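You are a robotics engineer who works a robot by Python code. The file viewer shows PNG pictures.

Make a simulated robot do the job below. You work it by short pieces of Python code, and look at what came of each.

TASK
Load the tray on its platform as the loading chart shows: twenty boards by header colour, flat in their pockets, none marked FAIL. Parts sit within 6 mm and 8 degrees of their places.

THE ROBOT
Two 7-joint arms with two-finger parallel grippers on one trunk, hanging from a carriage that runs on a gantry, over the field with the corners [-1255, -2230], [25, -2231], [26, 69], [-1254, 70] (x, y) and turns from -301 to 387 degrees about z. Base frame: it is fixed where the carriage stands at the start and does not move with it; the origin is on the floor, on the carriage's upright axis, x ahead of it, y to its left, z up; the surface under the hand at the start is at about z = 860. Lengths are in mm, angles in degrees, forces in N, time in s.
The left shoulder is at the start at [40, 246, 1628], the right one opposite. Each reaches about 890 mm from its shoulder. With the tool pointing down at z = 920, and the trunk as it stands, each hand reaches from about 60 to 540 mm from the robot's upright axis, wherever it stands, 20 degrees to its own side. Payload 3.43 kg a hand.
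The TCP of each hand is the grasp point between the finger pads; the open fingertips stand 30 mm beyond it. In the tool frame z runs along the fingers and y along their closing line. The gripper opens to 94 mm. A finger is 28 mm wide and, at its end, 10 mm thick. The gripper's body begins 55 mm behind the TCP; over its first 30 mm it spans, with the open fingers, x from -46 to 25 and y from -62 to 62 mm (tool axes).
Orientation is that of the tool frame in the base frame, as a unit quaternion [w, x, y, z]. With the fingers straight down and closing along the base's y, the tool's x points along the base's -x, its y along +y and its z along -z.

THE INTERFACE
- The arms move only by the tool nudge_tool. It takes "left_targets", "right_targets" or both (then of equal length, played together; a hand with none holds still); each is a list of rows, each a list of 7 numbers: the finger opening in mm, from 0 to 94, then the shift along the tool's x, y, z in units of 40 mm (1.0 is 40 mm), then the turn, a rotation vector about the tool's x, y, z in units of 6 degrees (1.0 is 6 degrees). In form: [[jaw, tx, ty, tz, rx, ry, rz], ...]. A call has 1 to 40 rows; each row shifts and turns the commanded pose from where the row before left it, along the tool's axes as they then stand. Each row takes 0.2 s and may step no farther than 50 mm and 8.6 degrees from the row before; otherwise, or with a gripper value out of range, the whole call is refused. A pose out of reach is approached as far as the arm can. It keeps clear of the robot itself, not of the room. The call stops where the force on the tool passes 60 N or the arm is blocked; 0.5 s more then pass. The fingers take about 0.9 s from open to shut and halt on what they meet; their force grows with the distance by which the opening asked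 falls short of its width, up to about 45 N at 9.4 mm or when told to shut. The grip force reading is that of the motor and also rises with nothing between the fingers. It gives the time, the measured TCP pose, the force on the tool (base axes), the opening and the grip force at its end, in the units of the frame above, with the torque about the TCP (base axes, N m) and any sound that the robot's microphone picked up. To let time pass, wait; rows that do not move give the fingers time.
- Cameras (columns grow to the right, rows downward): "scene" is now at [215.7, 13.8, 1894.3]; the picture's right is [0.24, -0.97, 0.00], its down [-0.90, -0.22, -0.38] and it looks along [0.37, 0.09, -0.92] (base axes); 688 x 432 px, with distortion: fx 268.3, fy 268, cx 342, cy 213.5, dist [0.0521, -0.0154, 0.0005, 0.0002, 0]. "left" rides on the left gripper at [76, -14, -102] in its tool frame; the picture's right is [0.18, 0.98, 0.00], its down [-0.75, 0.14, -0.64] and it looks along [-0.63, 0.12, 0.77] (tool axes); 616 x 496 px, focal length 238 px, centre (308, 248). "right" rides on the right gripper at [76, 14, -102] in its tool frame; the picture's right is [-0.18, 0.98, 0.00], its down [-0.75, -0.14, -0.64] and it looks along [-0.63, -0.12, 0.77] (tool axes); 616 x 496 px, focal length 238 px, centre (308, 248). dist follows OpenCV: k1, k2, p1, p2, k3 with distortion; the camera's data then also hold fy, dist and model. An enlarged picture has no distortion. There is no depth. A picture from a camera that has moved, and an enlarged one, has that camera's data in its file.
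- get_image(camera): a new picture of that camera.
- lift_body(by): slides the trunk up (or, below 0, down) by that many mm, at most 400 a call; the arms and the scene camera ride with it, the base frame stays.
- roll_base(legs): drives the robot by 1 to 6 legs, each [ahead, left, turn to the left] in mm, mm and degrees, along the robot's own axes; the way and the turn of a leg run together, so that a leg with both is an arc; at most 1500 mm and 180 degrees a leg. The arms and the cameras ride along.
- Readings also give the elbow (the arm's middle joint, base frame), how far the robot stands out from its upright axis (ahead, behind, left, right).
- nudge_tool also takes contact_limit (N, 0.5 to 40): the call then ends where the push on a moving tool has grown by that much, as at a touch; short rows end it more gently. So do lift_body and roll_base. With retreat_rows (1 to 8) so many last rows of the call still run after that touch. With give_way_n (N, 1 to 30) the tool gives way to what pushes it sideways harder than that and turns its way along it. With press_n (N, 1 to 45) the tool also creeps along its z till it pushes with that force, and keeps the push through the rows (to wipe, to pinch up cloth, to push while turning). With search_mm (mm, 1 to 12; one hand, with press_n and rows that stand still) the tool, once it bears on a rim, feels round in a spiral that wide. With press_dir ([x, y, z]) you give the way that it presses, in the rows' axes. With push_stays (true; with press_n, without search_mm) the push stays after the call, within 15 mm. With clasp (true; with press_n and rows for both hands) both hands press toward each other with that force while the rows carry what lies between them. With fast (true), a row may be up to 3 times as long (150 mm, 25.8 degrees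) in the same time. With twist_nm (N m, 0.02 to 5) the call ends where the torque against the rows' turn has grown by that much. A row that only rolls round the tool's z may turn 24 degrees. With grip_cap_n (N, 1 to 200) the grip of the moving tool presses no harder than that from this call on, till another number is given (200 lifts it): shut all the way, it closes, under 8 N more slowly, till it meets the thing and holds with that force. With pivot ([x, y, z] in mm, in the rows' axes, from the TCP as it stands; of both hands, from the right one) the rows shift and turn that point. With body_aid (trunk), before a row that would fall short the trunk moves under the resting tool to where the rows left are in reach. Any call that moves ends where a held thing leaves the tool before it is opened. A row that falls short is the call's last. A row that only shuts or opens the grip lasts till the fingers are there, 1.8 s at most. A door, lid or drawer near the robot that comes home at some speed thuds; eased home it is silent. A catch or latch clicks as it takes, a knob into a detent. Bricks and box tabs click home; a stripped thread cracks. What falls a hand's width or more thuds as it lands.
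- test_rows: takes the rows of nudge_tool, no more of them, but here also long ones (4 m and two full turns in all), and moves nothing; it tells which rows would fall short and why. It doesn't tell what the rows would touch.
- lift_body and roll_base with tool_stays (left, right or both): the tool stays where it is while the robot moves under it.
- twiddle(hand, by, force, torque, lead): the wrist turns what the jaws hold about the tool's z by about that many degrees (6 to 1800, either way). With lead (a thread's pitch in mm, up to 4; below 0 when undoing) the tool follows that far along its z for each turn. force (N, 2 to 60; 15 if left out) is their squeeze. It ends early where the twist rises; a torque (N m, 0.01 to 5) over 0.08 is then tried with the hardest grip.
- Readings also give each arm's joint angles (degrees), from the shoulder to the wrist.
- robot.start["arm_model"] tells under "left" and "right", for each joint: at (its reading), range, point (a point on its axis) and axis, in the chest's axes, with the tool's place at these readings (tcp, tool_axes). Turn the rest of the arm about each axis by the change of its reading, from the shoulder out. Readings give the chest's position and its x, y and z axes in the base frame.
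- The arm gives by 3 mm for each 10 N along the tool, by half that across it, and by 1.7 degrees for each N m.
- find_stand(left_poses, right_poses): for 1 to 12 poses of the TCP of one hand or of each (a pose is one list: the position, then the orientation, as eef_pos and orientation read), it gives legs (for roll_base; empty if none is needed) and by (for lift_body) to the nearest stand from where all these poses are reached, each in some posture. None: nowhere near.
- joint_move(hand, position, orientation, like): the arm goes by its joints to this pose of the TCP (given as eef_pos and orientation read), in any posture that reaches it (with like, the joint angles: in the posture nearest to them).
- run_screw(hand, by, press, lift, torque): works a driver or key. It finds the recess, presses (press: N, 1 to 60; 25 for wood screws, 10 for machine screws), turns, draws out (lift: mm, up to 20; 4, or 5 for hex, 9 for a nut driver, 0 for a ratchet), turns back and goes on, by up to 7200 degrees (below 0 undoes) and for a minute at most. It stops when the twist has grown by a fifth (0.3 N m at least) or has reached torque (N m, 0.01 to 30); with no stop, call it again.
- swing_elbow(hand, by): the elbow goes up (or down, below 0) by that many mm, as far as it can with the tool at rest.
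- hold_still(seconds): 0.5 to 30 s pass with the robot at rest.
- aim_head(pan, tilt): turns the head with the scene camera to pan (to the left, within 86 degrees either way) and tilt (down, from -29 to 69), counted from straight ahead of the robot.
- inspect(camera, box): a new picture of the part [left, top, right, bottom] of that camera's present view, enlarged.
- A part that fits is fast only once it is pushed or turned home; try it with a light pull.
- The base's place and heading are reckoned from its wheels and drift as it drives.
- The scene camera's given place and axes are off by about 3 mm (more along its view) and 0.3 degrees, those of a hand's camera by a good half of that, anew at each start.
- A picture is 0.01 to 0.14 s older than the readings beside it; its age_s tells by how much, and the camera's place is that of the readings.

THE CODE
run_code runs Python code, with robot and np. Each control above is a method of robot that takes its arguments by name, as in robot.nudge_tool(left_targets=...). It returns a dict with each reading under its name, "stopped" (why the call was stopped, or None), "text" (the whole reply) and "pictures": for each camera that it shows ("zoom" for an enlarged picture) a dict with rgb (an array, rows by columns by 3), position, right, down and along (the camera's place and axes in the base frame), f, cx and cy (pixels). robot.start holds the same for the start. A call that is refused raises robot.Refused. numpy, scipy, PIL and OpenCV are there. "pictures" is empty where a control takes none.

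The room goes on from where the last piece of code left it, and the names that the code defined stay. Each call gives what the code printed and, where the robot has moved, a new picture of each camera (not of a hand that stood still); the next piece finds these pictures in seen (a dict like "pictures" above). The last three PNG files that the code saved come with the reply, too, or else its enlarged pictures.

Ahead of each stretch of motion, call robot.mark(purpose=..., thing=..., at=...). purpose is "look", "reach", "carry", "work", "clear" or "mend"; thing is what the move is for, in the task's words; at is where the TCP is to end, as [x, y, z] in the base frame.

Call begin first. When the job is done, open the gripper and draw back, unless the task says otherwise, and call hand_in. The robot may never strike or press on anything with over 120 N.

Request:
begin()

```text
The code runs in /workdir/runs/start0.
clock: 0.0
left_eef_pos: [589.8, 270.7, 1205.2]
left_orientation: [0.0, -0.001, 1.0, 0.0]
left_ft_force: [0.7, 0.4, -0.2]
left_torque: [0.01, 0.01, -0.03]
left_opening: 94.1
left_grip_force: 0.1
left_joint angles: [28.9, 0.9, 3.7, 73.7, -4.5, -102.6, 0.8]
left_elbow: [232.4, 256.8, 1346.2]
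right_eef_pos: [547.2, -248.5, 1137.0]
right_orientation: [0.0, 0.0, 1.0, 0.0]
right_ft_force: [0.8, 0.5, 0.4]
right_torque: [0.01, -0.03, -0.01]
right_opening: 94.3
right_grip_force: 0.1
right_joint angles: [19.8, 0.1, 0.0, 76.3, 1.1, -96.1, -1.1]
right_elbow: [189.6, -246.6, 1318.5]
trunk travel left (down, up): [-781.0, 0.0]
robot x, y, heading: [2.7, 3.1, -0.0]
stands out: [636.0, 94.0, 333.0, 310.0]
chest position: [0.2, 0.1, 1627.8]
chest axes: [[1.0, 0.0, 0.0], [0.0, 1.0, 0.0], [0.0, 0.0, 1.0]]
head pan, tilt: [13.9, 67.6]
at 0 s; pictures: scene, right, left
```

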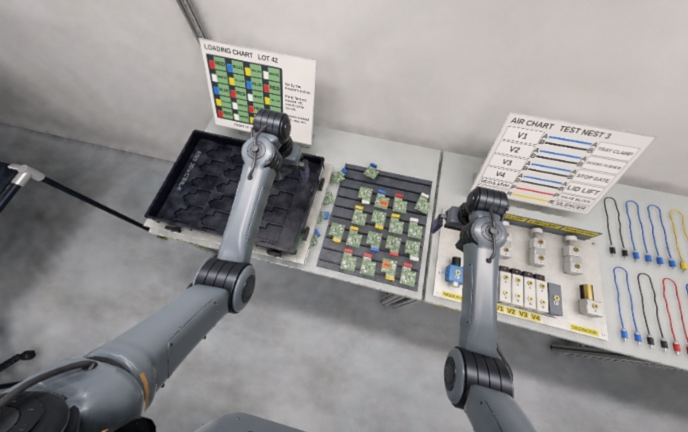

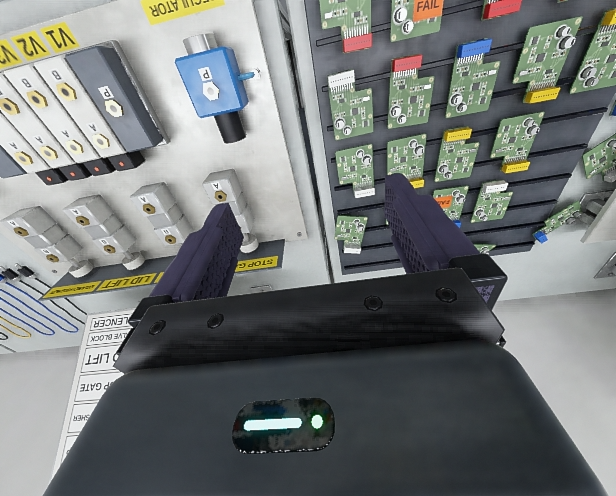

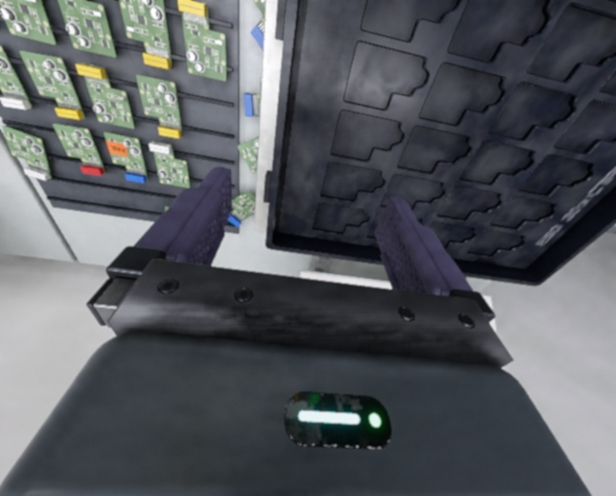

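```python
print(robot.start.keys())
for k,v in robot.start.items():
    if k not in('pictures','text'): print(k,v)
for c,p in robot.start['pictures'].items():
    print(c,{k:(v if k!='rgb' else v.shape) for k,v in p.items()})
r=robot.inspect(camera='scene',box=[190,30,330,150])
print(r['text'])
r=robot.inspect(camera='scene',box=[300,150,450,300])
r=robot.inspect(camera='scene',box=[135,115,345,275])
```

```text
dict_keys(['stopped', 'text', 'clock', 'left_eef_pos', 'left_orientation', 'left_ft_force', 'left_torque', 'left_opening', 'left_grip_force', 'left_joint angles', 'left_elbow', 'right_eef_pos', 'right_orientation', 'right_ft_force', 'right_torque', 'right_opening', 'right_grip_force', 'right_joint angles', 'right_elbow', 'trunk travel left (down, up)', 'robot x, y, heading', 'stands out', 'chest position', 'chest axes', 'head pan, tilt', 'pictures', 'arm_model'])
stopped None
clock 0.0
left_eef_pos [589.8, 270.7, 1205.2]
left_orientation [0.0, -0.001, 1.0, 0.0]
left_ft_force [0.7, 0.4, -0.2]
left_torque [0.01, 0.01, -0.03]
left_opening 94.1
left_grip_force 0.1
left_joint angles [28.9, 0.9, 3.7, 73.7, -4.5, -102.6, 0.8]
left_elbow [232.4, 256.8, 1346.2]
right_eef_pos [547.2, -248.5, 1137.0]
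right_orientation [0.0, 0.0, 1.0, 0.0]
right_ft_force [0.8, 0.5, 0.4]
right_torque [0.01, -0.03, -0.01]
right_opening 94.3
right_grip_force 0.1
right_joint angles [19.8, 0.1, 0.0, 76.3, 1.1, -96.1, -1.1]
right_elbow [189.6, -246.6, 1318.5]
trunk travel left (down, up) [-781.0, 0.0]
robot x, y, heading [2.7, 3.1, -0.0]
stands out [636.0, 94.0, 333.0, 310.0]
chest position [0.2, 0.1, 1627.8]
chest axes [[1.0, 0.0, 0.0], [0.0, 1.0, 0.0], [0.0, 0.0, 1.0]]
head pan, tilt [13.9, 67.6]
arm_model {'left': {'at': [28.89, 0.9, 3.66, 73.65, -4.51, -102.58, 0.77], 'range': [[-66.0, 170.0], [-23.0, 147.0], [-147.0, 147.0], [2.0, 144.0], [-84.0, 84.0], [-115.0, 115.0], [-172.0, 172.0]], 'point': [[40.0, 173.2, 0.0], [40.0, 246.2, 0.0], [89.1, 247.8, -89.0], [231.0, 253.5, -281.5], [513.5, 272.0, -250.5], [589.7, 271.0, -233.5], [589.7, 271.0, -288.5]], 'axis': [[0.0, -1.0, 0.0], [0.8755, 0.0, 0.4832], [-0.4831, -0.0157, 0.8754], [0.0635, -0.9978, 0.0172], [-0.2178, 0.0029, 0.976], [-0.0133, -0.9999, 0.0], [0.0, 0.0, 1.0]], 'slides': [False, False, False, False, False, False, False], 'tcp': [589.7, 271.0, -423.5], 'tool_axes': [[-1.0, -0.0001, 0.0], [-0.0001, 1.0, 0.0], [0.0, 0.0, -1.0]]}, 'right': {'at': [19.83, 0.11, -0.04, 76.3, 1.09, -96.13, -1.08], 'range': [[-66.0, 170.0], [-23.0, 147.0], [-147.0, 147.0], [2.0, 144.0], [-84.0, 84.0], [-115.0, 115.0], [-172.0, 172.0]], 'point': [[40.0, -173.2, 0.0], [40.0, -246.2, 0.0], [74.5, -246.4, -95.6], [184.3, -246.8, -308.1], [469.1, -246.8, -309.0], [546.8, -248.3, -300.6], [546.8, -248.3, -355.6]], 'axis': [[0.0, -1.0, 0.0], [-0.9407, 0.0, -0.3392], [0.3392, -0.0019, -0.9407], [0.0, -1.0, 0.0021], [0.1067, -0.002, -0.9943], [-0.019, -0.9998, 0.0], [0.0001, 0.0, -1.0]], 'slides': [False, False, False, False, False, False, False], 'tcp': [546.8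, -248.3, -490.6], 'tool_axes': [[-1.0, 0.0001, -0.0001], [0.0001, 1.0, 0.0], [0.0001, 0.0, -1.0]]}}
scene {'position': array([ 215.7,   13.8, 1894.3]), 'right': array([ 0.2406, -0.9706,  0.    ]), 'down': array([-0.8974, -0.2225, -0.381 ]), 'along': array([ 0.3698,  0.0917, -0.9246]), 'f': 268.3, 'cx': 342.0, 'cy': 213.5, 'fy': 268.0, 'dist': array([ 0.0521, -0.0154,  0.0005,  0.0002,  0.    ]), 'model': 'radial', 'age_s': 0.134, 'rgb': (432, 688, 3)}
right {'position': array([ 469.9, -235.1, 1239.7]), 'right': array([0.1851, 0.9827, 0.0023]), 'down': array([ 0.7532, -0.1434,  0.6418]), 'along': array([ 0.6312, -0.1171, -0.7668]), 'f': 238.1, 'cx': 308.0, 'cy': 248.0, 'age_s': 0.134, 'rgb': (496, 616, 3)}
left {'position': array([ 513.3,  257.3, 1306.3]), 'right': array([-0.1861,  0.9825,  0.    ]), 'down': array([0.753 , 0.1426, 0.6424]), 'along': array([ 0.6312,  0.1195, -0.7663]), 'f': 238.1, 'cx': 308.0, 'cy': 248.0, 'age_s': 0.134, 'rgb': (496, 616, 3)}
3.68 times; it has an f, cx and cy of its own
at 0 s; pictures: 002_zoom.png, 003_zoom.png, 004_zoom.png
```

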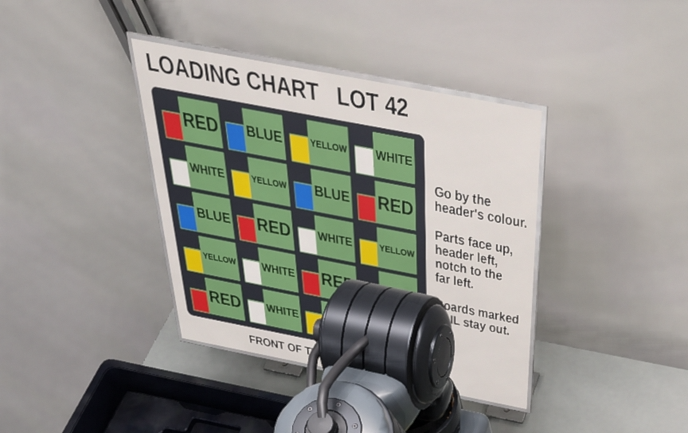

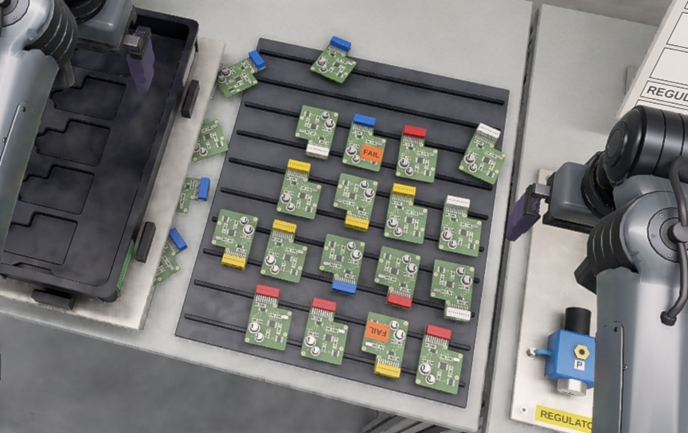

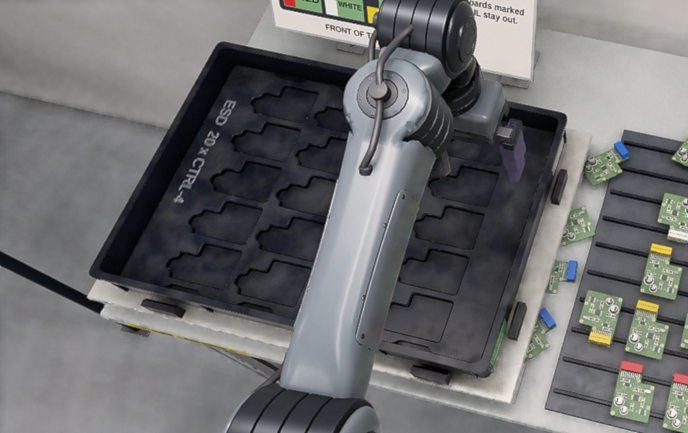

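```python
r=robot.inspect(camera='scene',box=[290,160,390,260])
r=robot.inspect(camera='scene',box=[125,190,245,280])
r=robot.inspect(camera='left',box=[170,0,330,260])
```

```text
at 0 s; pictures: 005_zoom.png, 006_zoom.png, 007_zoom.png
```

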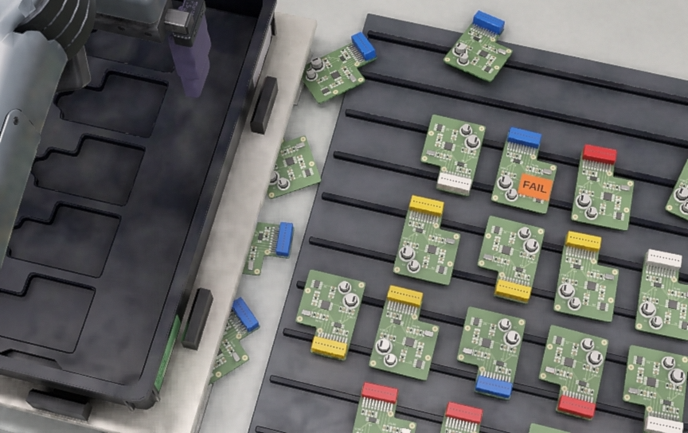

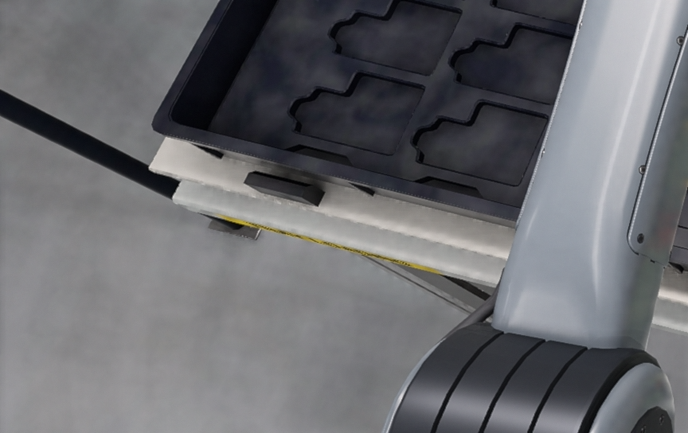

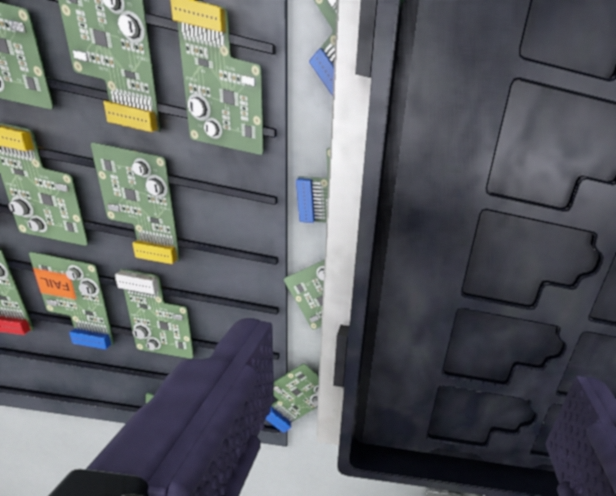

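```python
import cv2, json
from PIL import Image, ImageDraw
from scipy.spatial.transform import Rotation as Rot
def ray(p,u,v):
    f=p['f']; fy=p.get('fy',f)
    if p.get('dist') is not None and np.any(p.get('dist')):
        K=np.array([[f,0,p['cx']],[0,fy,p['cy']],[0,0,1.]])
        x,y=cv2.undistortPoints(np.array([[[u,v]]],float),K,np.array(p['dist'],float))[0,0]
    else:
        x=(u-p['cx'])/f; y=(v-p['cy'])/fy
    d=x*np.array(p['right'])+y*np.array(p['down'])+np.array(p['along'])
    return np.array(p['position'],float), d/np.linalg.norm(d)
def onz(p,u,v,z):
    o,d=ray(p,u,v); return o+d*(z-o[2])/d[2]
def proj(p,X):
    X=np.asarray(X,float); D=X-np.array(p['position'])
    z=D@np.array(p['along']); x=D@np.array(p['right'])/z; y=D@np.array(p['down'])/z
    if p.get('dist') is not None and np.any(p.get('dist')):
        k1,k2,p1,p2,k3=p['dist']; r2=x*x+y*y; s=1+k1*r2+k2*r2**2+k3*r2**3
        x,y=x*s+2*p1*x*y+p2*(r2+2*x*x), y*s+p1*(r2+2*y*y)+2*p2*x*y
    return np.stack([p['cx']+p['f']*x,p['cy']+p.get('fy',p['f'])*y],-1)
def tri(obs):
    A=np.zeros((3,3));b=np.zeros(3);R=[]
    for p,u,v in obs:
        o,d=ray(p,u,v);M=np.eye(3)-np.outer(d,d);A+=M;b+=M@o;R.append((o,M))
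    X=np.linalg.solve(A,b)
    return X,[round(float(np.linalg.norm(M@(X-o))),2) for o,M in R]
def ortho(p,xr,yr,z,s=2):
    # up = +x, left = +y ; s px per mm
    xs=xr[1]-(np.arange(int((xr[1]-xr[0])*s))+.5)/s; ys=yr[1]-(np.arange(int((yr[1]-yr[0])*s))+.5)/s
    Y,X=np.meshgrid(ys,xs); P=np.stack([X,Y,np.full_like(X,z)],-1)
    uv=proj(p,P).astype(np.float32)
    return cv2.remap(p['rgb'],uv[...,0],uv[...,1],cv2.INTER_CUBIC,borderValue=(0,0,0))
def grid(img,xr,yr,s,step=20):
    im=Image.fromarray(img); d=ImageDraw.Draw(im,'RGBA')
    for x in range(int(np.ceil(xr[0]/step)*step),int(xr[1])+1,step):
        v=(xr[1]-x)*s; d.line([0,v,im.width,v],fill=(0,255,255,60)); d.text((2,v),str(x),fill=(0,255,255,255))
    for y in range(int(np.ceil(yr[0]/step)*step),int(yr[1])+1,step):
        u=(yr[1]-y)*s; d.line([u,0,u,im.height],fill=(0,255,255,60)); d.text((u+1,2),str(y),fill=(0,255,255,255))
    return im
def zoom(cam,box):
    return robot.inspect(camera=cam,box=[int(b) for b in box])['pictures']['zoom']
np.set_printoptions(precision=1,suppress=True)
S0=robot.start['pictures']
zs=zoom('scene',[290,160,390,260]); zl=zoom('left',[170,0,330,260])
print({k:(v if k!='rgb' else v.shape) for k,v in zs.items()})
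# blue FAIL header, yellow header, platform clips etc
print('blue FAIL hdr',tri([(zs,524,136),(zl,90,339)]))
print('white hdr',tri([(zs,454,181),(zl,137,283)]))
print('yellow hdr',tri([(zs,329,346),(zl,130,116)]))
print('blue table hdr',tri([(zs,285,239),(zl,305,200)]))
print('blue table hdr2',tri([(zs,245,313),(zl,322,69)]))
print('platform far right corner',tri([(zs,317,18),(zl,319,443)]))
print('pocket corner',tri([(zs,95,288),(zl,514,80)]))
print('pocket corner',tri([(zs,83,344),(zl,485,195)]))
print('pocket corner',tri([(zs,120,217),(zl,485,195)]))
print('pocket corner',tri([(zs,168,84),(zl,428,437)]))
```

```text
{'position': array([ 215.7,   13.8, 1894.3]), 'right': array([ 0.2, -1. ,  0. ]), 'down': array([-0.9, -0.2, -0.4]), 'along': array([ 0.4,  0.1, -0.9]), 'f': 1162.7, 'cx': 352.4, 'cy': 231.5, 'age_s': 0.134, 'rgb': (433, 688, 3)}
blue FAIL hdr (array([756.2, -23.9, 882.6]), [1.76, 1.76])
white hdr (array([691.7,  32.4, 883.8]), [2.12, 2.12])
yellow hdr (array([524.7,  93.8, 941.7]), [35.03, 35.03])
blue table hdr (array([600. , 176.3, 871.5]), [2.02, 2.02])
blue table hdr2 (array([514.6, 189.4, 891.9]), [1.38, 1.38])
platform far right corner (array([833.2, 203.5, 891.7]), [0.91, 0.91])
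pocket corner (array([495.8, 316.1, 927.5]), [0.91, 0.91])
pocket corner (array([568.9, 397.8, 556.2]), [45.56, 45.56])
pocket corner (array([557.8, 311.1, 948.1]), [0.63, 0.63])
pocket corner (array([ 625.6,  272.1, 1119.3]), [19.58, 19.58])
at 0 s; pictures: 008_zoom.png, 009_zoom.png
```

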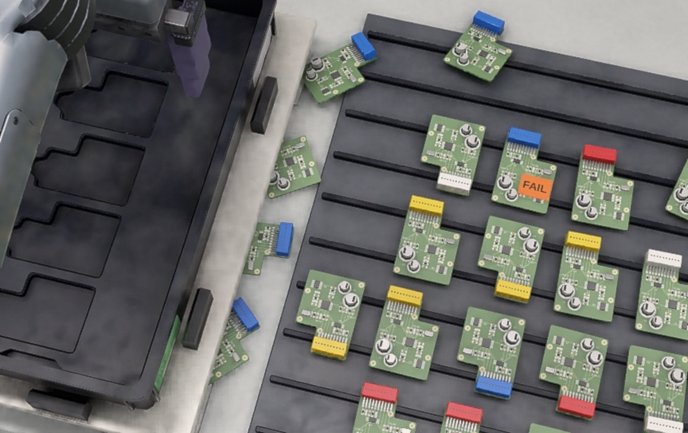

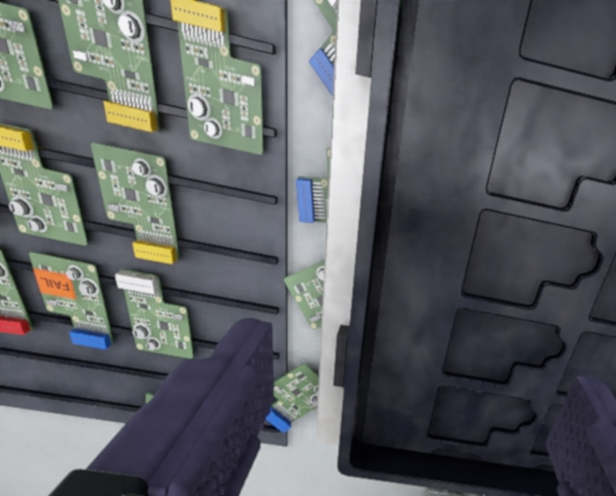

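```python
def tiles(cam,box,w,h):
    out=[]
    l,t,r_,b=box
    nx=max(1,int(np.ceil((r_-l-8)/(w-8)))); ny=max(1,int(np.ceil((b-t-8)/(h-8))))
    for x in np.linspace(l,max(l,r_-w),nx):
        for y in np.linspace(t,max(t,b-h),ny):
            out.append(zoom(cam,[x,y,x+w,y+h]))
    return out
def mosaic(ps,xr,yr,z,s=2):
    xs=xr[1]-(np.arange(int((xr[1]-xr[0])*s))+.5)/s; ys=yr[1]-(np.arange(int((yr[1]-yr[0])*s))+.5)/s
    Y,X=np.meshgrid(ys,xs); P=np.stack([X,Y,np.full_like(X,z)],-1)
    out=np.zeros(X.shape+(3,),np.uint8); best=np.zeros(X.shape)
    for p in ps:
        uv=proj(p,P).astype(np.float32); H,W=p['rgb'].shape[:2]
        m=np.minimum(np.minimum(uv[...,0],W-1-uv[...,0]),np.minimum(uv[...,1],H-1-uv[...,1]))
        im=cv2.remap(p['rgb'],uv[...,0],uv[...,1],cv2.INTER_CUBIC)
        k=m>best; out[k]=im[k]; best[k]=m[k]
    return out
T0=tiles('scene',[130,110,460,310],114,72)
print(len(T0))
xr=(400,880); yr=(-200,280)
grid(mosaic(T0,xr,yr,872,2.4),xr,yr,2.4).save('m1.png')
xr=(400,900); yr=(170,780)
grid(mosaic(T0,xr,yr,905,2),xr,yr,2).save('m2.png')
```

```text
12
at 0 s; pictures: m1.png, m2.png
```

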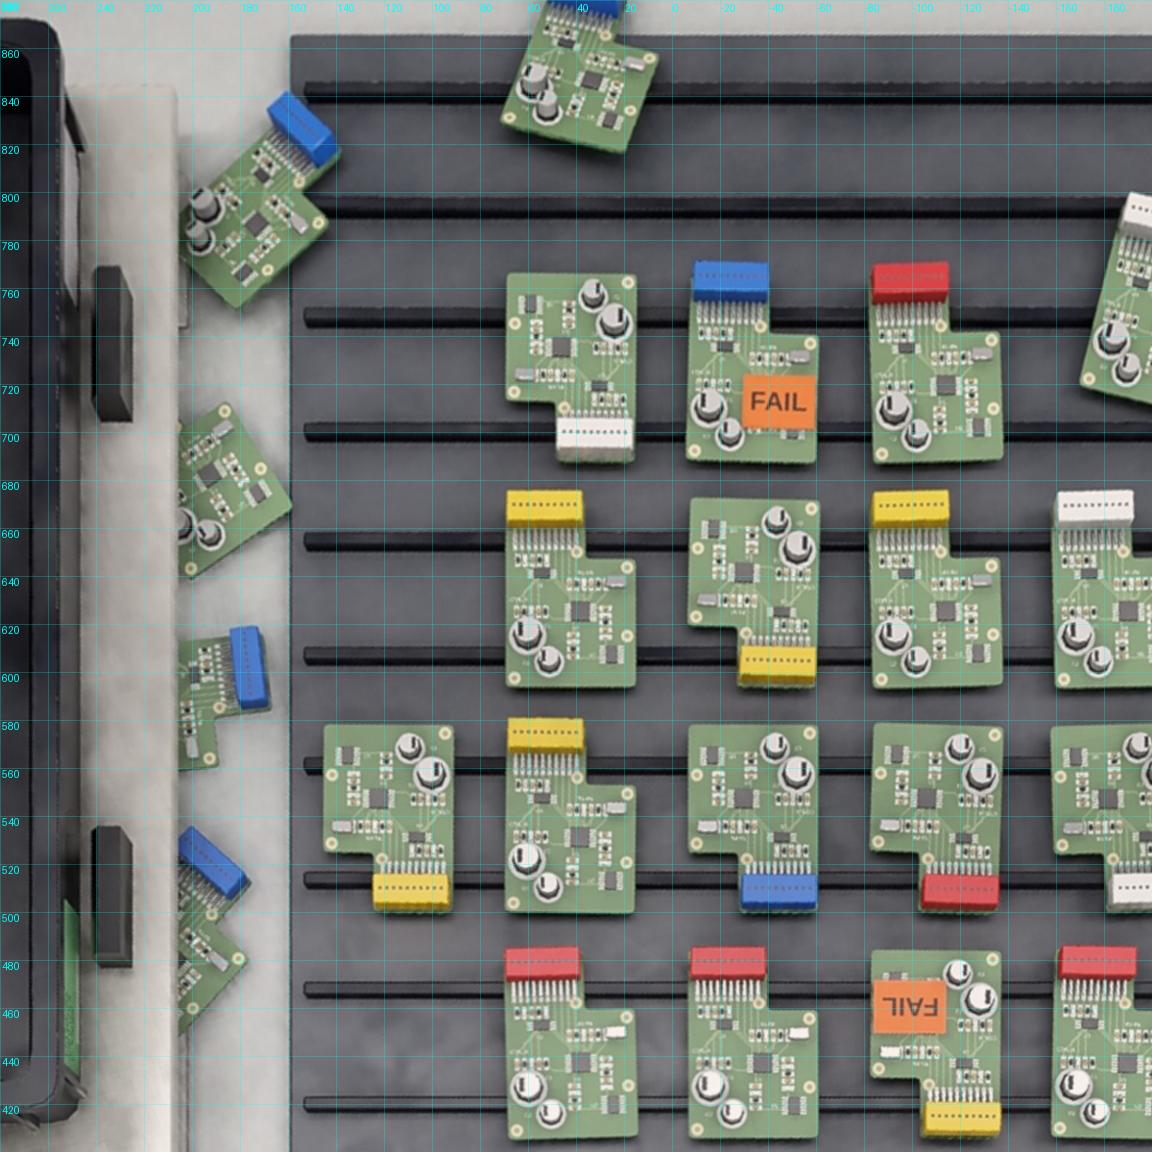

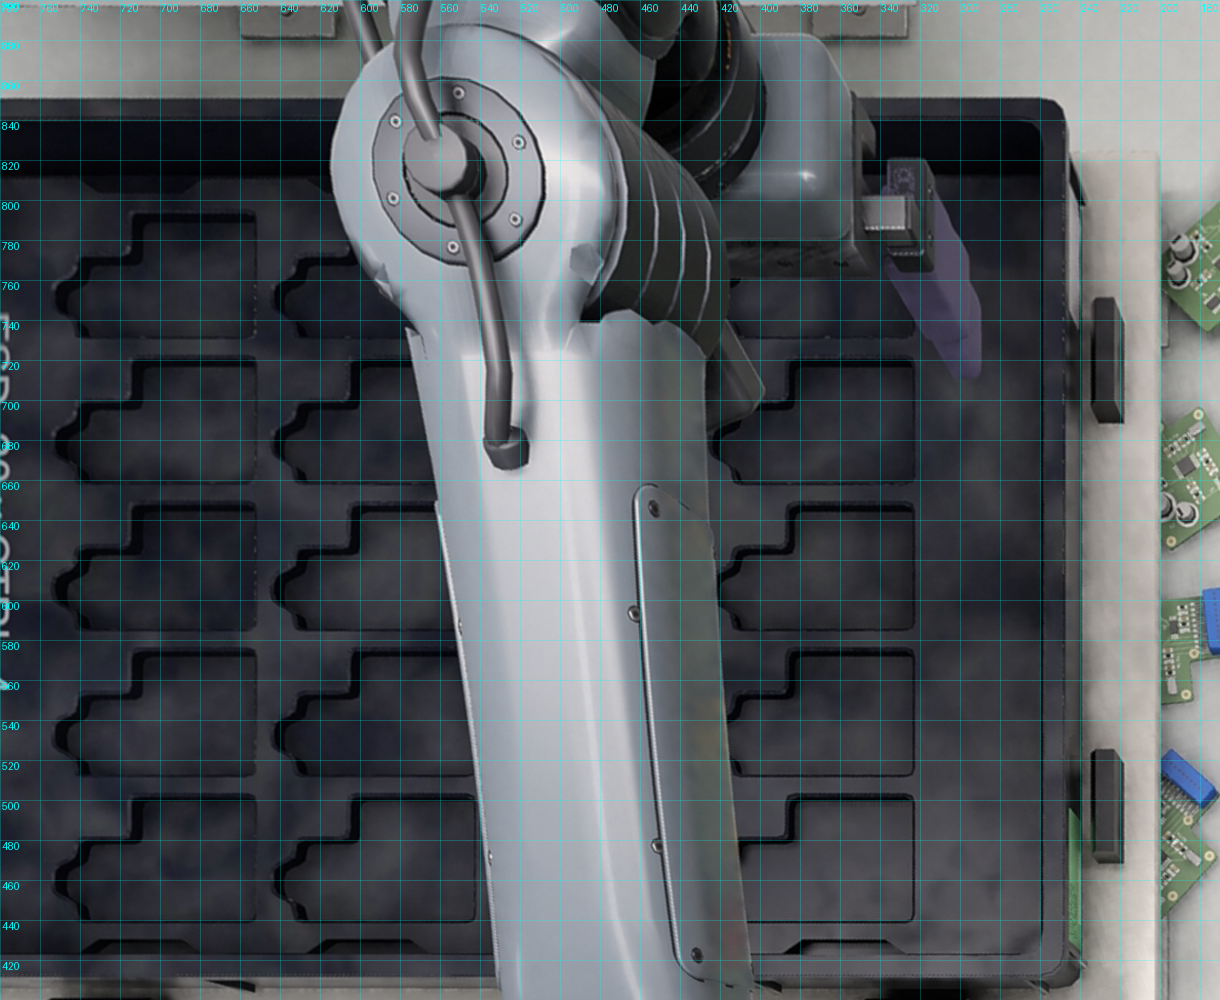

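```python
zr1=zoom('right',[512,100,616,260])
zr2=zoom('right',[512,190,616,290])
zs2=zoom('scene',[120,170,340,300])
```

```text
at 0 s; pictures: 022_zoom.png, 023_zoom.png, 024_zoom.png
```

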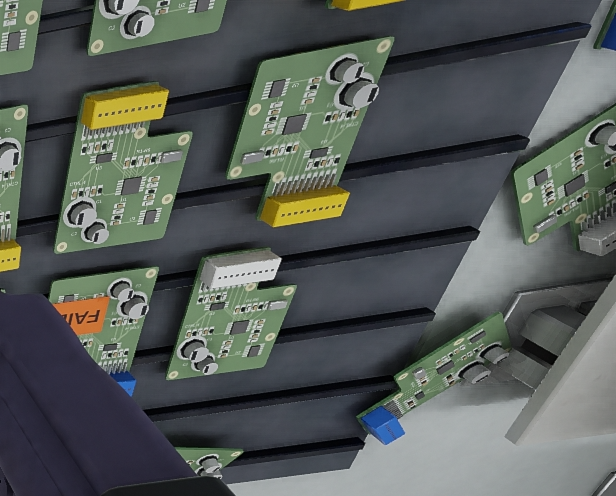

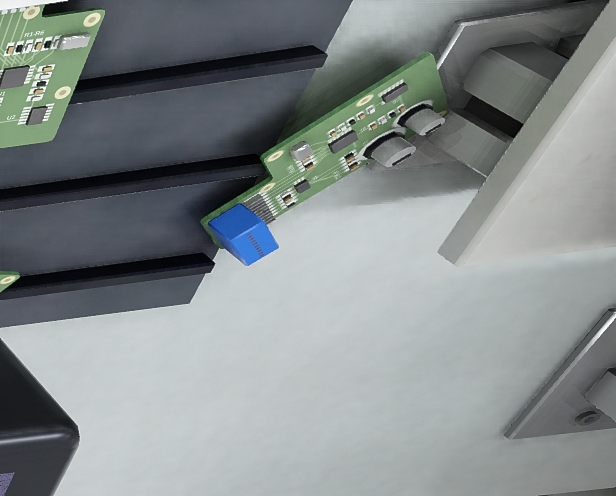

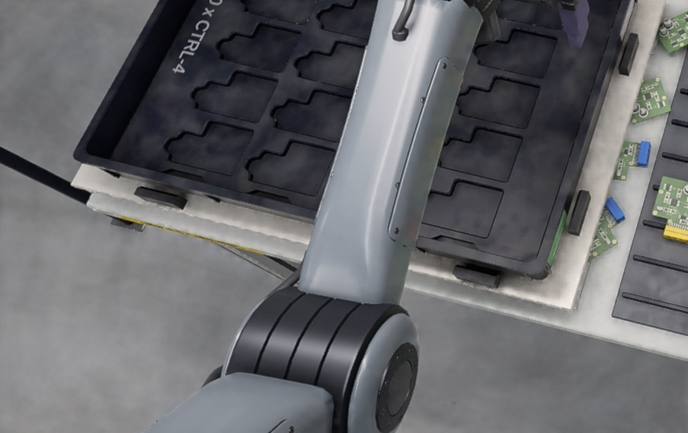

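```python
T1=tiles('scene',[100,90,470,320],170,107)
xr=(330,1000); yr=(-300,950)
grid(mosaic(T1,xr,yr,890,1.2),xr,yr,1.2,50).save('m1.png')
xr=(380,920); yr=(-260,100)
grid(mosaic(T0,xr,yr,872,2.2),xr,yr,2.2).save('m2.png')
```

```text
at 0 s; pictures: m1.png, m2.png
```

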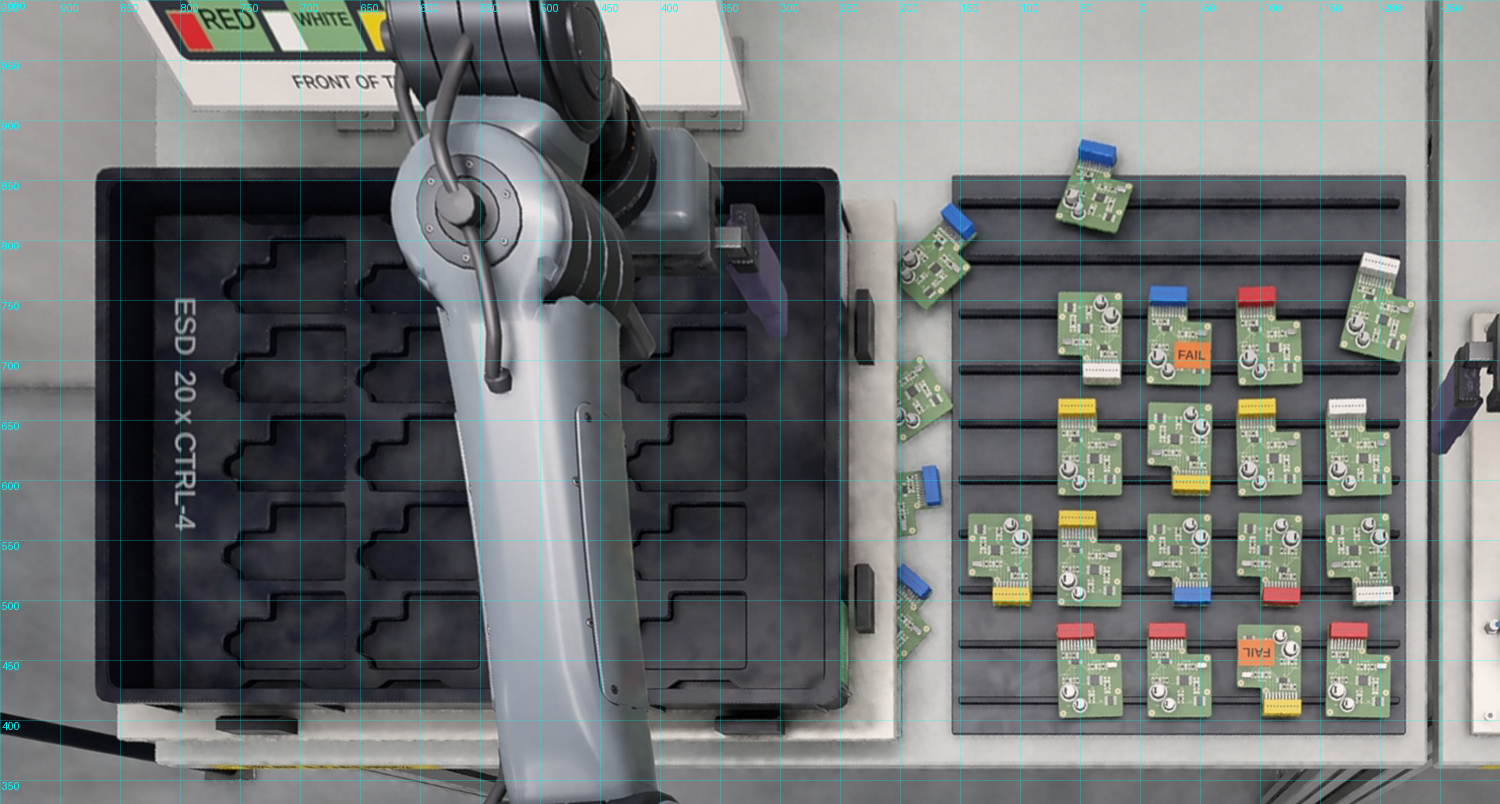

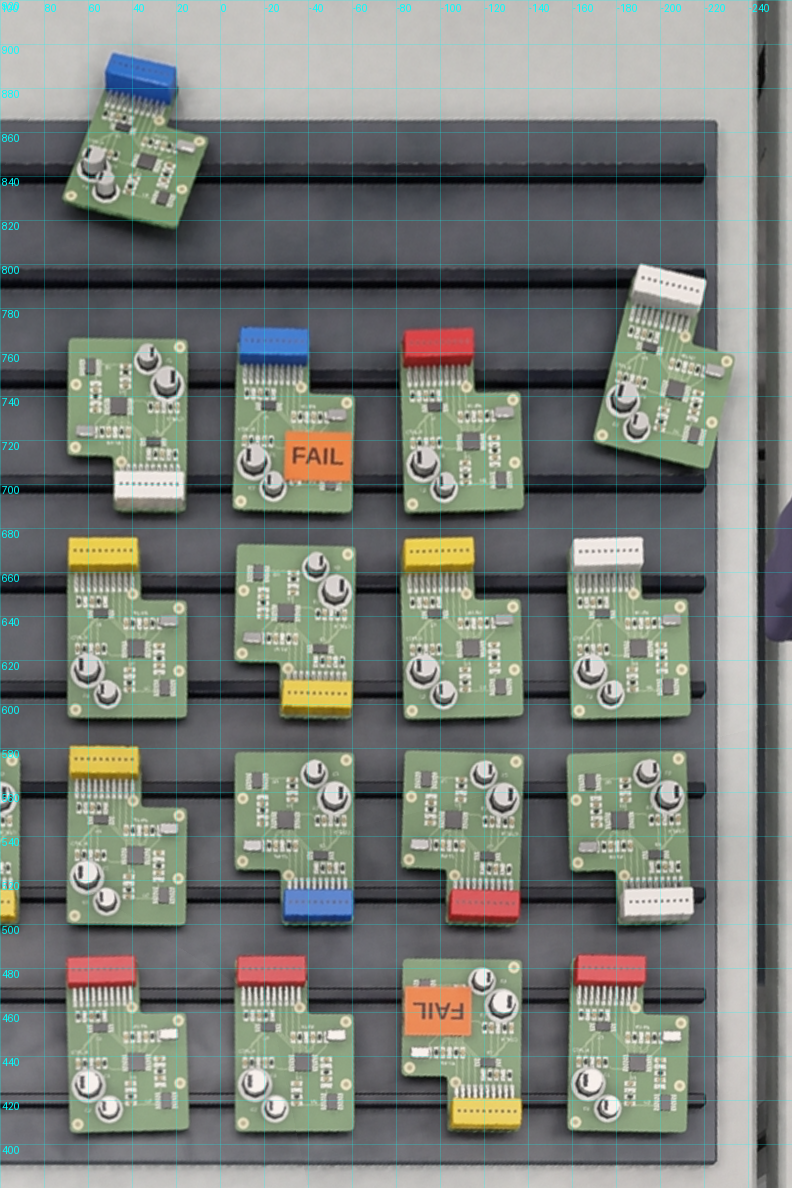

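```python
TL=tiles('left',[0,0,616,300],160,128)
TR=tiles('right',[300,0,616,290],130,104)
def feat(im):
    g=cv2.cvtColor(im,cv2.COLOR_RGB2GRAY).astype(np.float32)
    g=np.log(g+8)
    return cv2.GaussianBlur(g,(0,0),1.5)-cv2.GaussianBlur(g,(0,0),6)
def zscan(A,B,xr,yr,zs,s=2,m=8):
    res=[]
    for z in zs:
        a=feat(mosaic(A,xr,yr,z,s)); b=feat(mosaic(B,(xr[0]-m,xr[1]+m),(yr[0]-m,yr[1]+m),z,s))
        c=cv2.matchTemplate(b,a,cv2.TM_CCOEFF_NORMED); _,mx,_,loc=cv2.minMaxLoc(c)
        res.append((z,round(mx,2),-(loc[1]/s-m),-(loc[0]/s-m)))
    return res
for r in zscan(T0,TL,(500,700),(300,400),range(885,935,5),m=15): print(r)
print()
for r in zscan(T0,TL,(590,680),(-70,80),range(860,890,3)): print(r)
print()
for r in zscan(T0,TR,(590,680),(-70,80),range(860,890,3)): print(r)
xr=(400,900); yr=(170,800)
grid(mosaic(TL,xr,yr,905,2),xr,yr,2).save('m1.png')
xr=(400,900); yr=(-240,280)
grid(mosaic(TR,xr,yr,870,2),xr,yr,2).save('m2.png')
grid(mosaic(TL,xr,yr,870,2),xr,yr,2).save('m3.png')
```

```text
(885, 0.26, -12.0, -2.0)
(890, 0.34, -11.0, -1.5)
(895, 0.38, -10.0, -1.5)
(900, 0.33, -9.0, -1.0)
(905, 0.27, -7.5, -1.0)
(910, 0.27, -7.5, -0.5)
(915, 0.33, -9.0, -0.0)
(920, 0.42, -8.0, 0.5)
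(925, 0.51, -7.0, 0.5)
(930, 0.59, -6.0, 0.5)

(860, 0.51, -5.5, -8.0)
(863, 0.56, -5.0, -7.0)
(866, 0.59, -4.5, -5.5)
(869, 0.61, -4.0, -3.5)
(872, 0.63, -3.5, -2.0)
(875, 0.63, -3.0, -0.0)
(878, 0.63, -3.0, 1.5)
(881, 0.61, -2.5, 3.0)
(884, 0.62, -2.0, 5.0)
(887, 0.59, -1.5, 6.5)

(860, 0.54, 0.5, 8.0)
(863, 0.6, 0.5, 6.5)
(866, 0.63, 0.5, 4.5)
(869, 0.68, 0.5, 2.5)
(872, 0.72, 0.5, 0.5)
(875, 0.75, 0.5, -1.0)
(878, 0.75, 0.5, -3.0)
(881, 0.73, -0.0, -5.0)
(884, 0.73, -0.0, -7.0)
(887, 0.61, -0.0, -8.0)
at 0 s; pictures: m1.png, m2.png, m3.png
```

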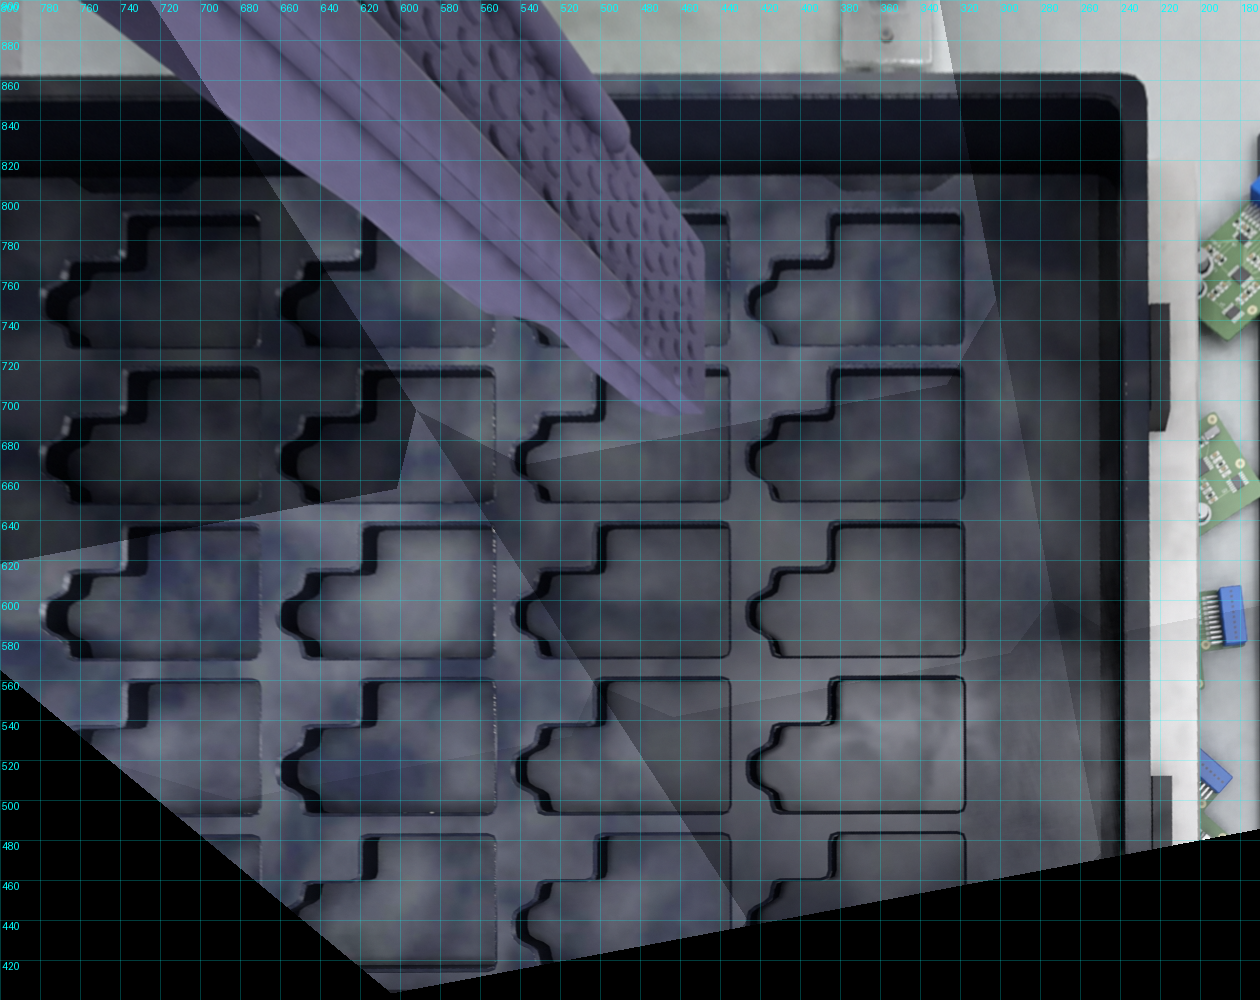

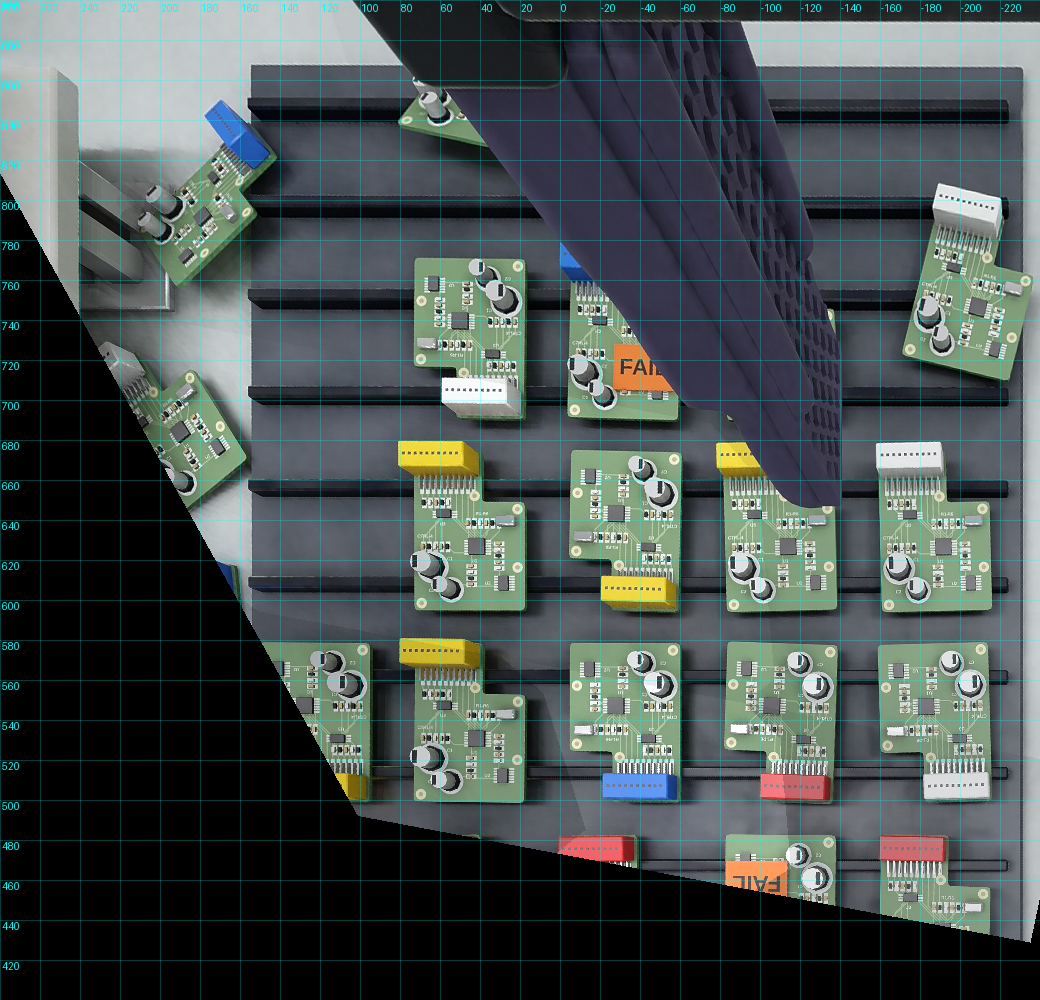

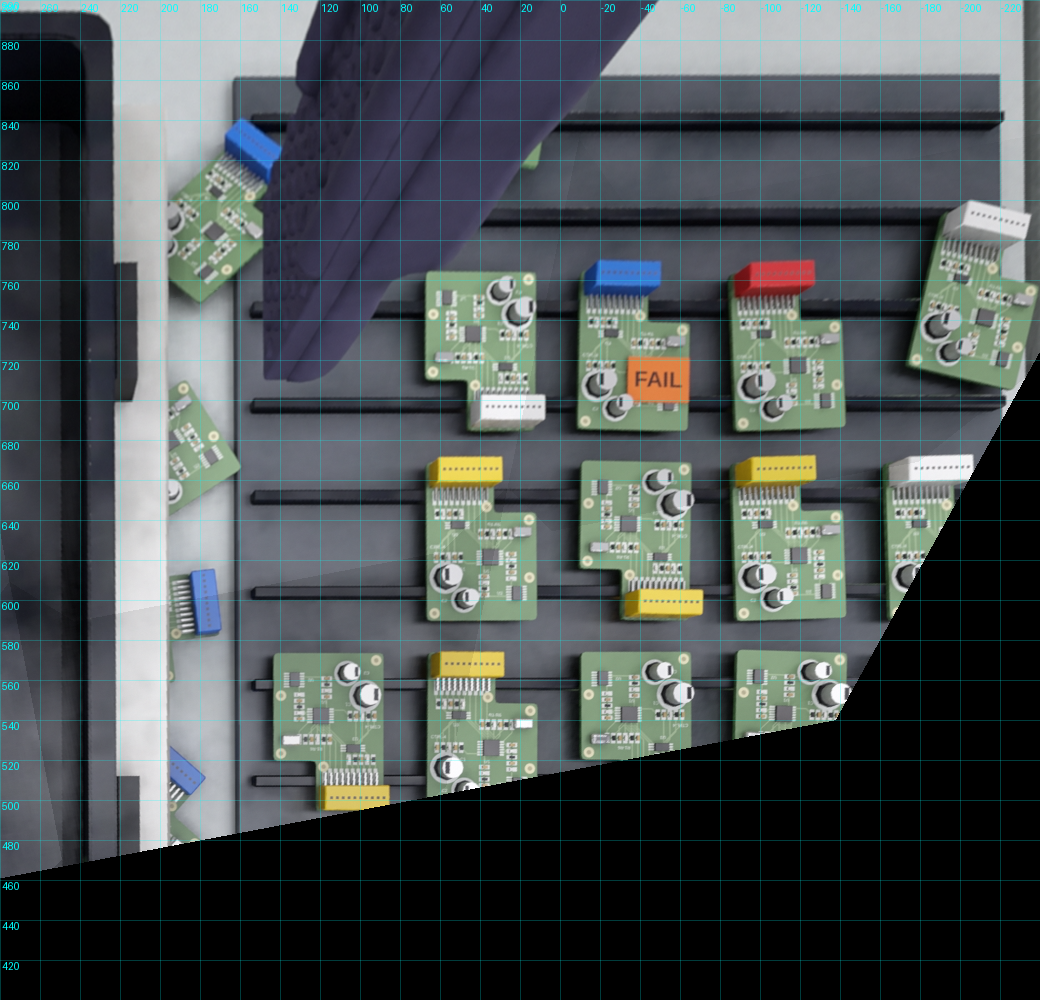

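```python
def Rtool(az,lean=0,leandir=0):
    # az: 0 = start orientation (tool x along -x), turned about base z; lean: tool z tipped toward azimuth leandir
    R0=np.array([[-1,0,0],[0,1,0],[0,0,-1.]])
    R=Rot.from_euler('z',az,degrees=True).as_matrix()@R0
    if lean:
        a=np.radians(leandir); ax=np.array([np.sin(a),-np.cos(a),0])
        R=Rot.from_rotvec(ax*np.radians(lean)).as_matrix()@R
    return R
def quat(R):
    x,y,z,w=Rot.from_matrix(R).as_quat(); return [float(w),float(x),float(y),float(z)]
def Rq(q): return Rot.from_quat([q[1],q[2],q[3],q[0]]).as_matrix()
def pose(p,R): return [float(v) for v in p]+quat(R)
print(Rtool(0,20,90)[:,2]*100)
tests={'farleft90':[pose([727,704,975],Rtool(90))],
'farleft0':[pose([727,704,975],Rtool(0))],
'farleft-90':[pose([727,704,975],Rtool(-90))],
'farleft90lean15':[pose([727,704-8,975],Rtool(90,15,90))],
'farblue':[pose([880,36,895],Rtool(-15))],
'all':[pose([727,704-8,975],Rtool(90,15,90)),pose([880,36,895],Rtool(-15)),pose([785,-205,905],Rtool(-12)),pose([447,388,975],Rtool(90)),pose([476,-175,905],Rtool(0))],
}
for k,v in tests.items():
    try:
        r=robot.find_stand(left_poses=v); print(k,r['text'])
    except Exception as e: print(k,e)
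```

```text
[  0.   34.2 -94. ]
farleft90 legs: None
by: None
farleft0 legs: None
by: None
farleft-90 legs: None
by: None
farleft90lean15 legs: None
by: None
farblue legs: [[22.7, 0.1, 0.0], [0.0, 0.0, -60.0]]
by: -500.0
all legs: None
by: None
at 0 s; pictures: scene
```

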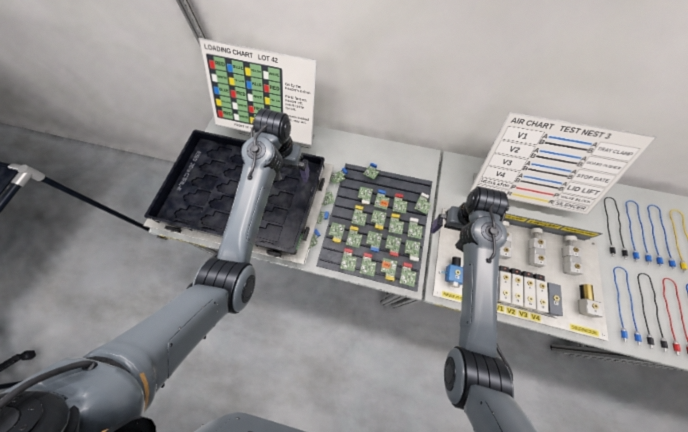

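```python
from scipy.optimize import least_squares
AM=robot.start['arm_model']
def rod(a,t):
    K=np.array([[0,-a[2],a[1]],[a[2],0,-a[0]],[-a[1],a[0],0]]); return np.eye(3)+np.sin(t)*K+(1-np.cos(t))*K@K
MD={}
for h in AM:
    m=AM[h]; MD[h]=dict(at=np.array(m['at']),rng=np.array(m['range']),pt=np.array(m['point']),ax=np.array([np.array(a)/np.linalg.norm(a) for a in m['axis']]),tcp=np.array(m['tcp']),R=np.array(m['tool_axes']).T)
def fk(q,h='left',full=False):
    m=MD[h]; R=np.eye(3); t=np.zeros(3); pts=[]; axs=[]
    for i in range(7):
        pts.append(R@m['pt'][i]+t); axs.append(R@m['ax'][i])
        Ri=rod(m['ax'][i],np.radians(q[i]-m['at'][i])); t=t+R@(m['pt'][i]-Ri@m['pt'][i]); R=R@Ri
    p=R@m['tcp']+t; Rt=R@m['R']
    return (p,Rt,np.array(pts),np.array(axs)) if full else (p,Rt)
def Rz(a): return Rot.from_euler('z',a,degrees=True).as_matrix()
def ik(p,R,stand,q0,h='left',margin=2,w=0.02,qref=None):
    # stand=(x,y,heading,chest z)
    Rb=Rz(stand[2]); pc=Rb.T@(np.array(p,float)-np.array([stand[0],stand[1],stand[3]])); Rc=Rb.T@R
    m=MD[h]; lo=m['rng'][:,0]+margin; hi=m['rng'][:,1]-margin
    q0=np.clip(np.array(q0,float),lo+.01,hi-.01); qr=q0 if qref is None else qref
    def f(q):
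        a,B=fk(q,h); return np.r_[a-pc,200*Rot.from_matrix(B@Rc.T).as_rotvec(),w*(q-qr)]
    def J(q):
        a,B,P,A=fk(q,h,True); k=np.pi/180
        return np.vstack([np.cross(A,a-P).T*k,200*A.T*k,w*np.eye(7)])
    s=least_squares(f,q0,jac=J,bounds=(lo,hi),max_nfev=60)
    e=f(s.x); return s.x,np.linalg.norm(e[:3]),np.degrees(np.linalg.norm(e[3:6])/200)
print(fk([0,0,0,0,0,0,0],full=True))
rng=np.random.default_rng(0)
def ikbest(p,R,stand,h='left',n=6):
    best=None
    for i in range(n):
        q0=MD[h]['at'] if i==0 else rng.uniform(MD[h]['rng'][:,0],MD[h]['rng'][:,1])*0.7
        q,e,a=ik(p,R,stand,q0,h,w=0.002)
        if best is None or e+3*a<best[1]+3*best[2]-0.05: best=(q,e,a)
    return best
import time
t=time.time()
for hd in (-10,-20,-30,-40):
  for cz in (1170,1280):
    for ln in (0,15):
        q,e,a=ikbest([727,704-30*np.sin(np.radians(ln)),975],Rtool(90,ln,90),(25,69,hd,cz),n=4)
        print(hd,cz,ln,q,round(e,1),round(a,1))
print(time.time()-t)
```

```text
(array([  40.1,  246.1, -890. ]), array([[-1.,  0.,  0.],
       [ 0.,  1., -0.],
       [-0., -0., -1.]]), array([[  40. ,  173.2,    0. ],
       [  40. ,  246.2,    0. ],
       [  40. ,  246.2, -101.7],
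       [  71.3,  246.2, -338.8],
       [  40.1,  246.2, -621.9],
       [  40.1,  246.2, -700. ],
       [  40.1,  246.2, -755. ]]), array([[ 0., -1.,  0.],
       [ 1.,  0.,  0.],
       [-0.,  0.,  1.],
       [ 0., -1.,  0.],
       [ 1.,  0.,  0.],
       [ 0., -1.,  0.],
       [-0.,  0.,  1.]]))
-10 1170 0 [ 82.2  42.5   5.3  10.2  -0.  -89.5  57.2] 18.3 5.0
-10 1170 15 [ 82.   39.9  -8.2  10.2  -0.  -86.   62.1] 2.9 0.8
-10 1280 0 [ 70.6  41.1  13.   10.2  -0.  -79.6  57.2] 23.6 6.2
-10 1280 15 [ 70.6  38.6  -1.6  10.2  -0.  -75.9  64.2] 8.7 2.2
-20 1170 0 [ 80.   55.3   8.3  10.2  -0.  -92.8  54.3] 6.3 1.7
-20 1170 15 [ 59.2  50.9   8.2  35.2  17.4 -98.6  44.5] 0.0 0.0
-20 1280 0 [ 65.2  53.1  20.3  10.2  -0.  -82.6  54.3] 11.3 3.0
-20 1280 15 [ 54.   47.3  15.   26.1  15.  -84.8  47.7] 0.0 0.0
-30 1170 0 [ 65.9  66.6  21.4  17.2   6.5 -98.   45.3] 0.0 0.0
-30 1170 15 [  37.4   59.6   29.6   45.1   19.9 -102.9   39.5] 0.0 0.0
-30 1280 0 [ 53.8  64.6  33.5  10.2  -0.  -84.5  50.9] 4.1 1.1
-30 1280 15 [ 31.8  53.5  37.1  39.3  16.7 -90.4  43.3] 0.0 0.0
-40 1170 0 [  35.7   75.7   50.9   21.6   14.1 -100.3   35.1] 0.0 0.0
-40 1170 15 [  12.5   64.8   55.7   46.8   27.4 -103.7   29.8] 0.0 0.0
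-40 1280 0 [ 26.1  73.6  62.9  10.2  -0.  -85.   47.4] 2.1 0.6
-40 1280 15 [ 12.2  57.2  60.3  42.2  21.4 -91.1  35.6] 0.0 0.0
2.09596848487854
at 0 s; pictures: none, as the robot has not moved
```

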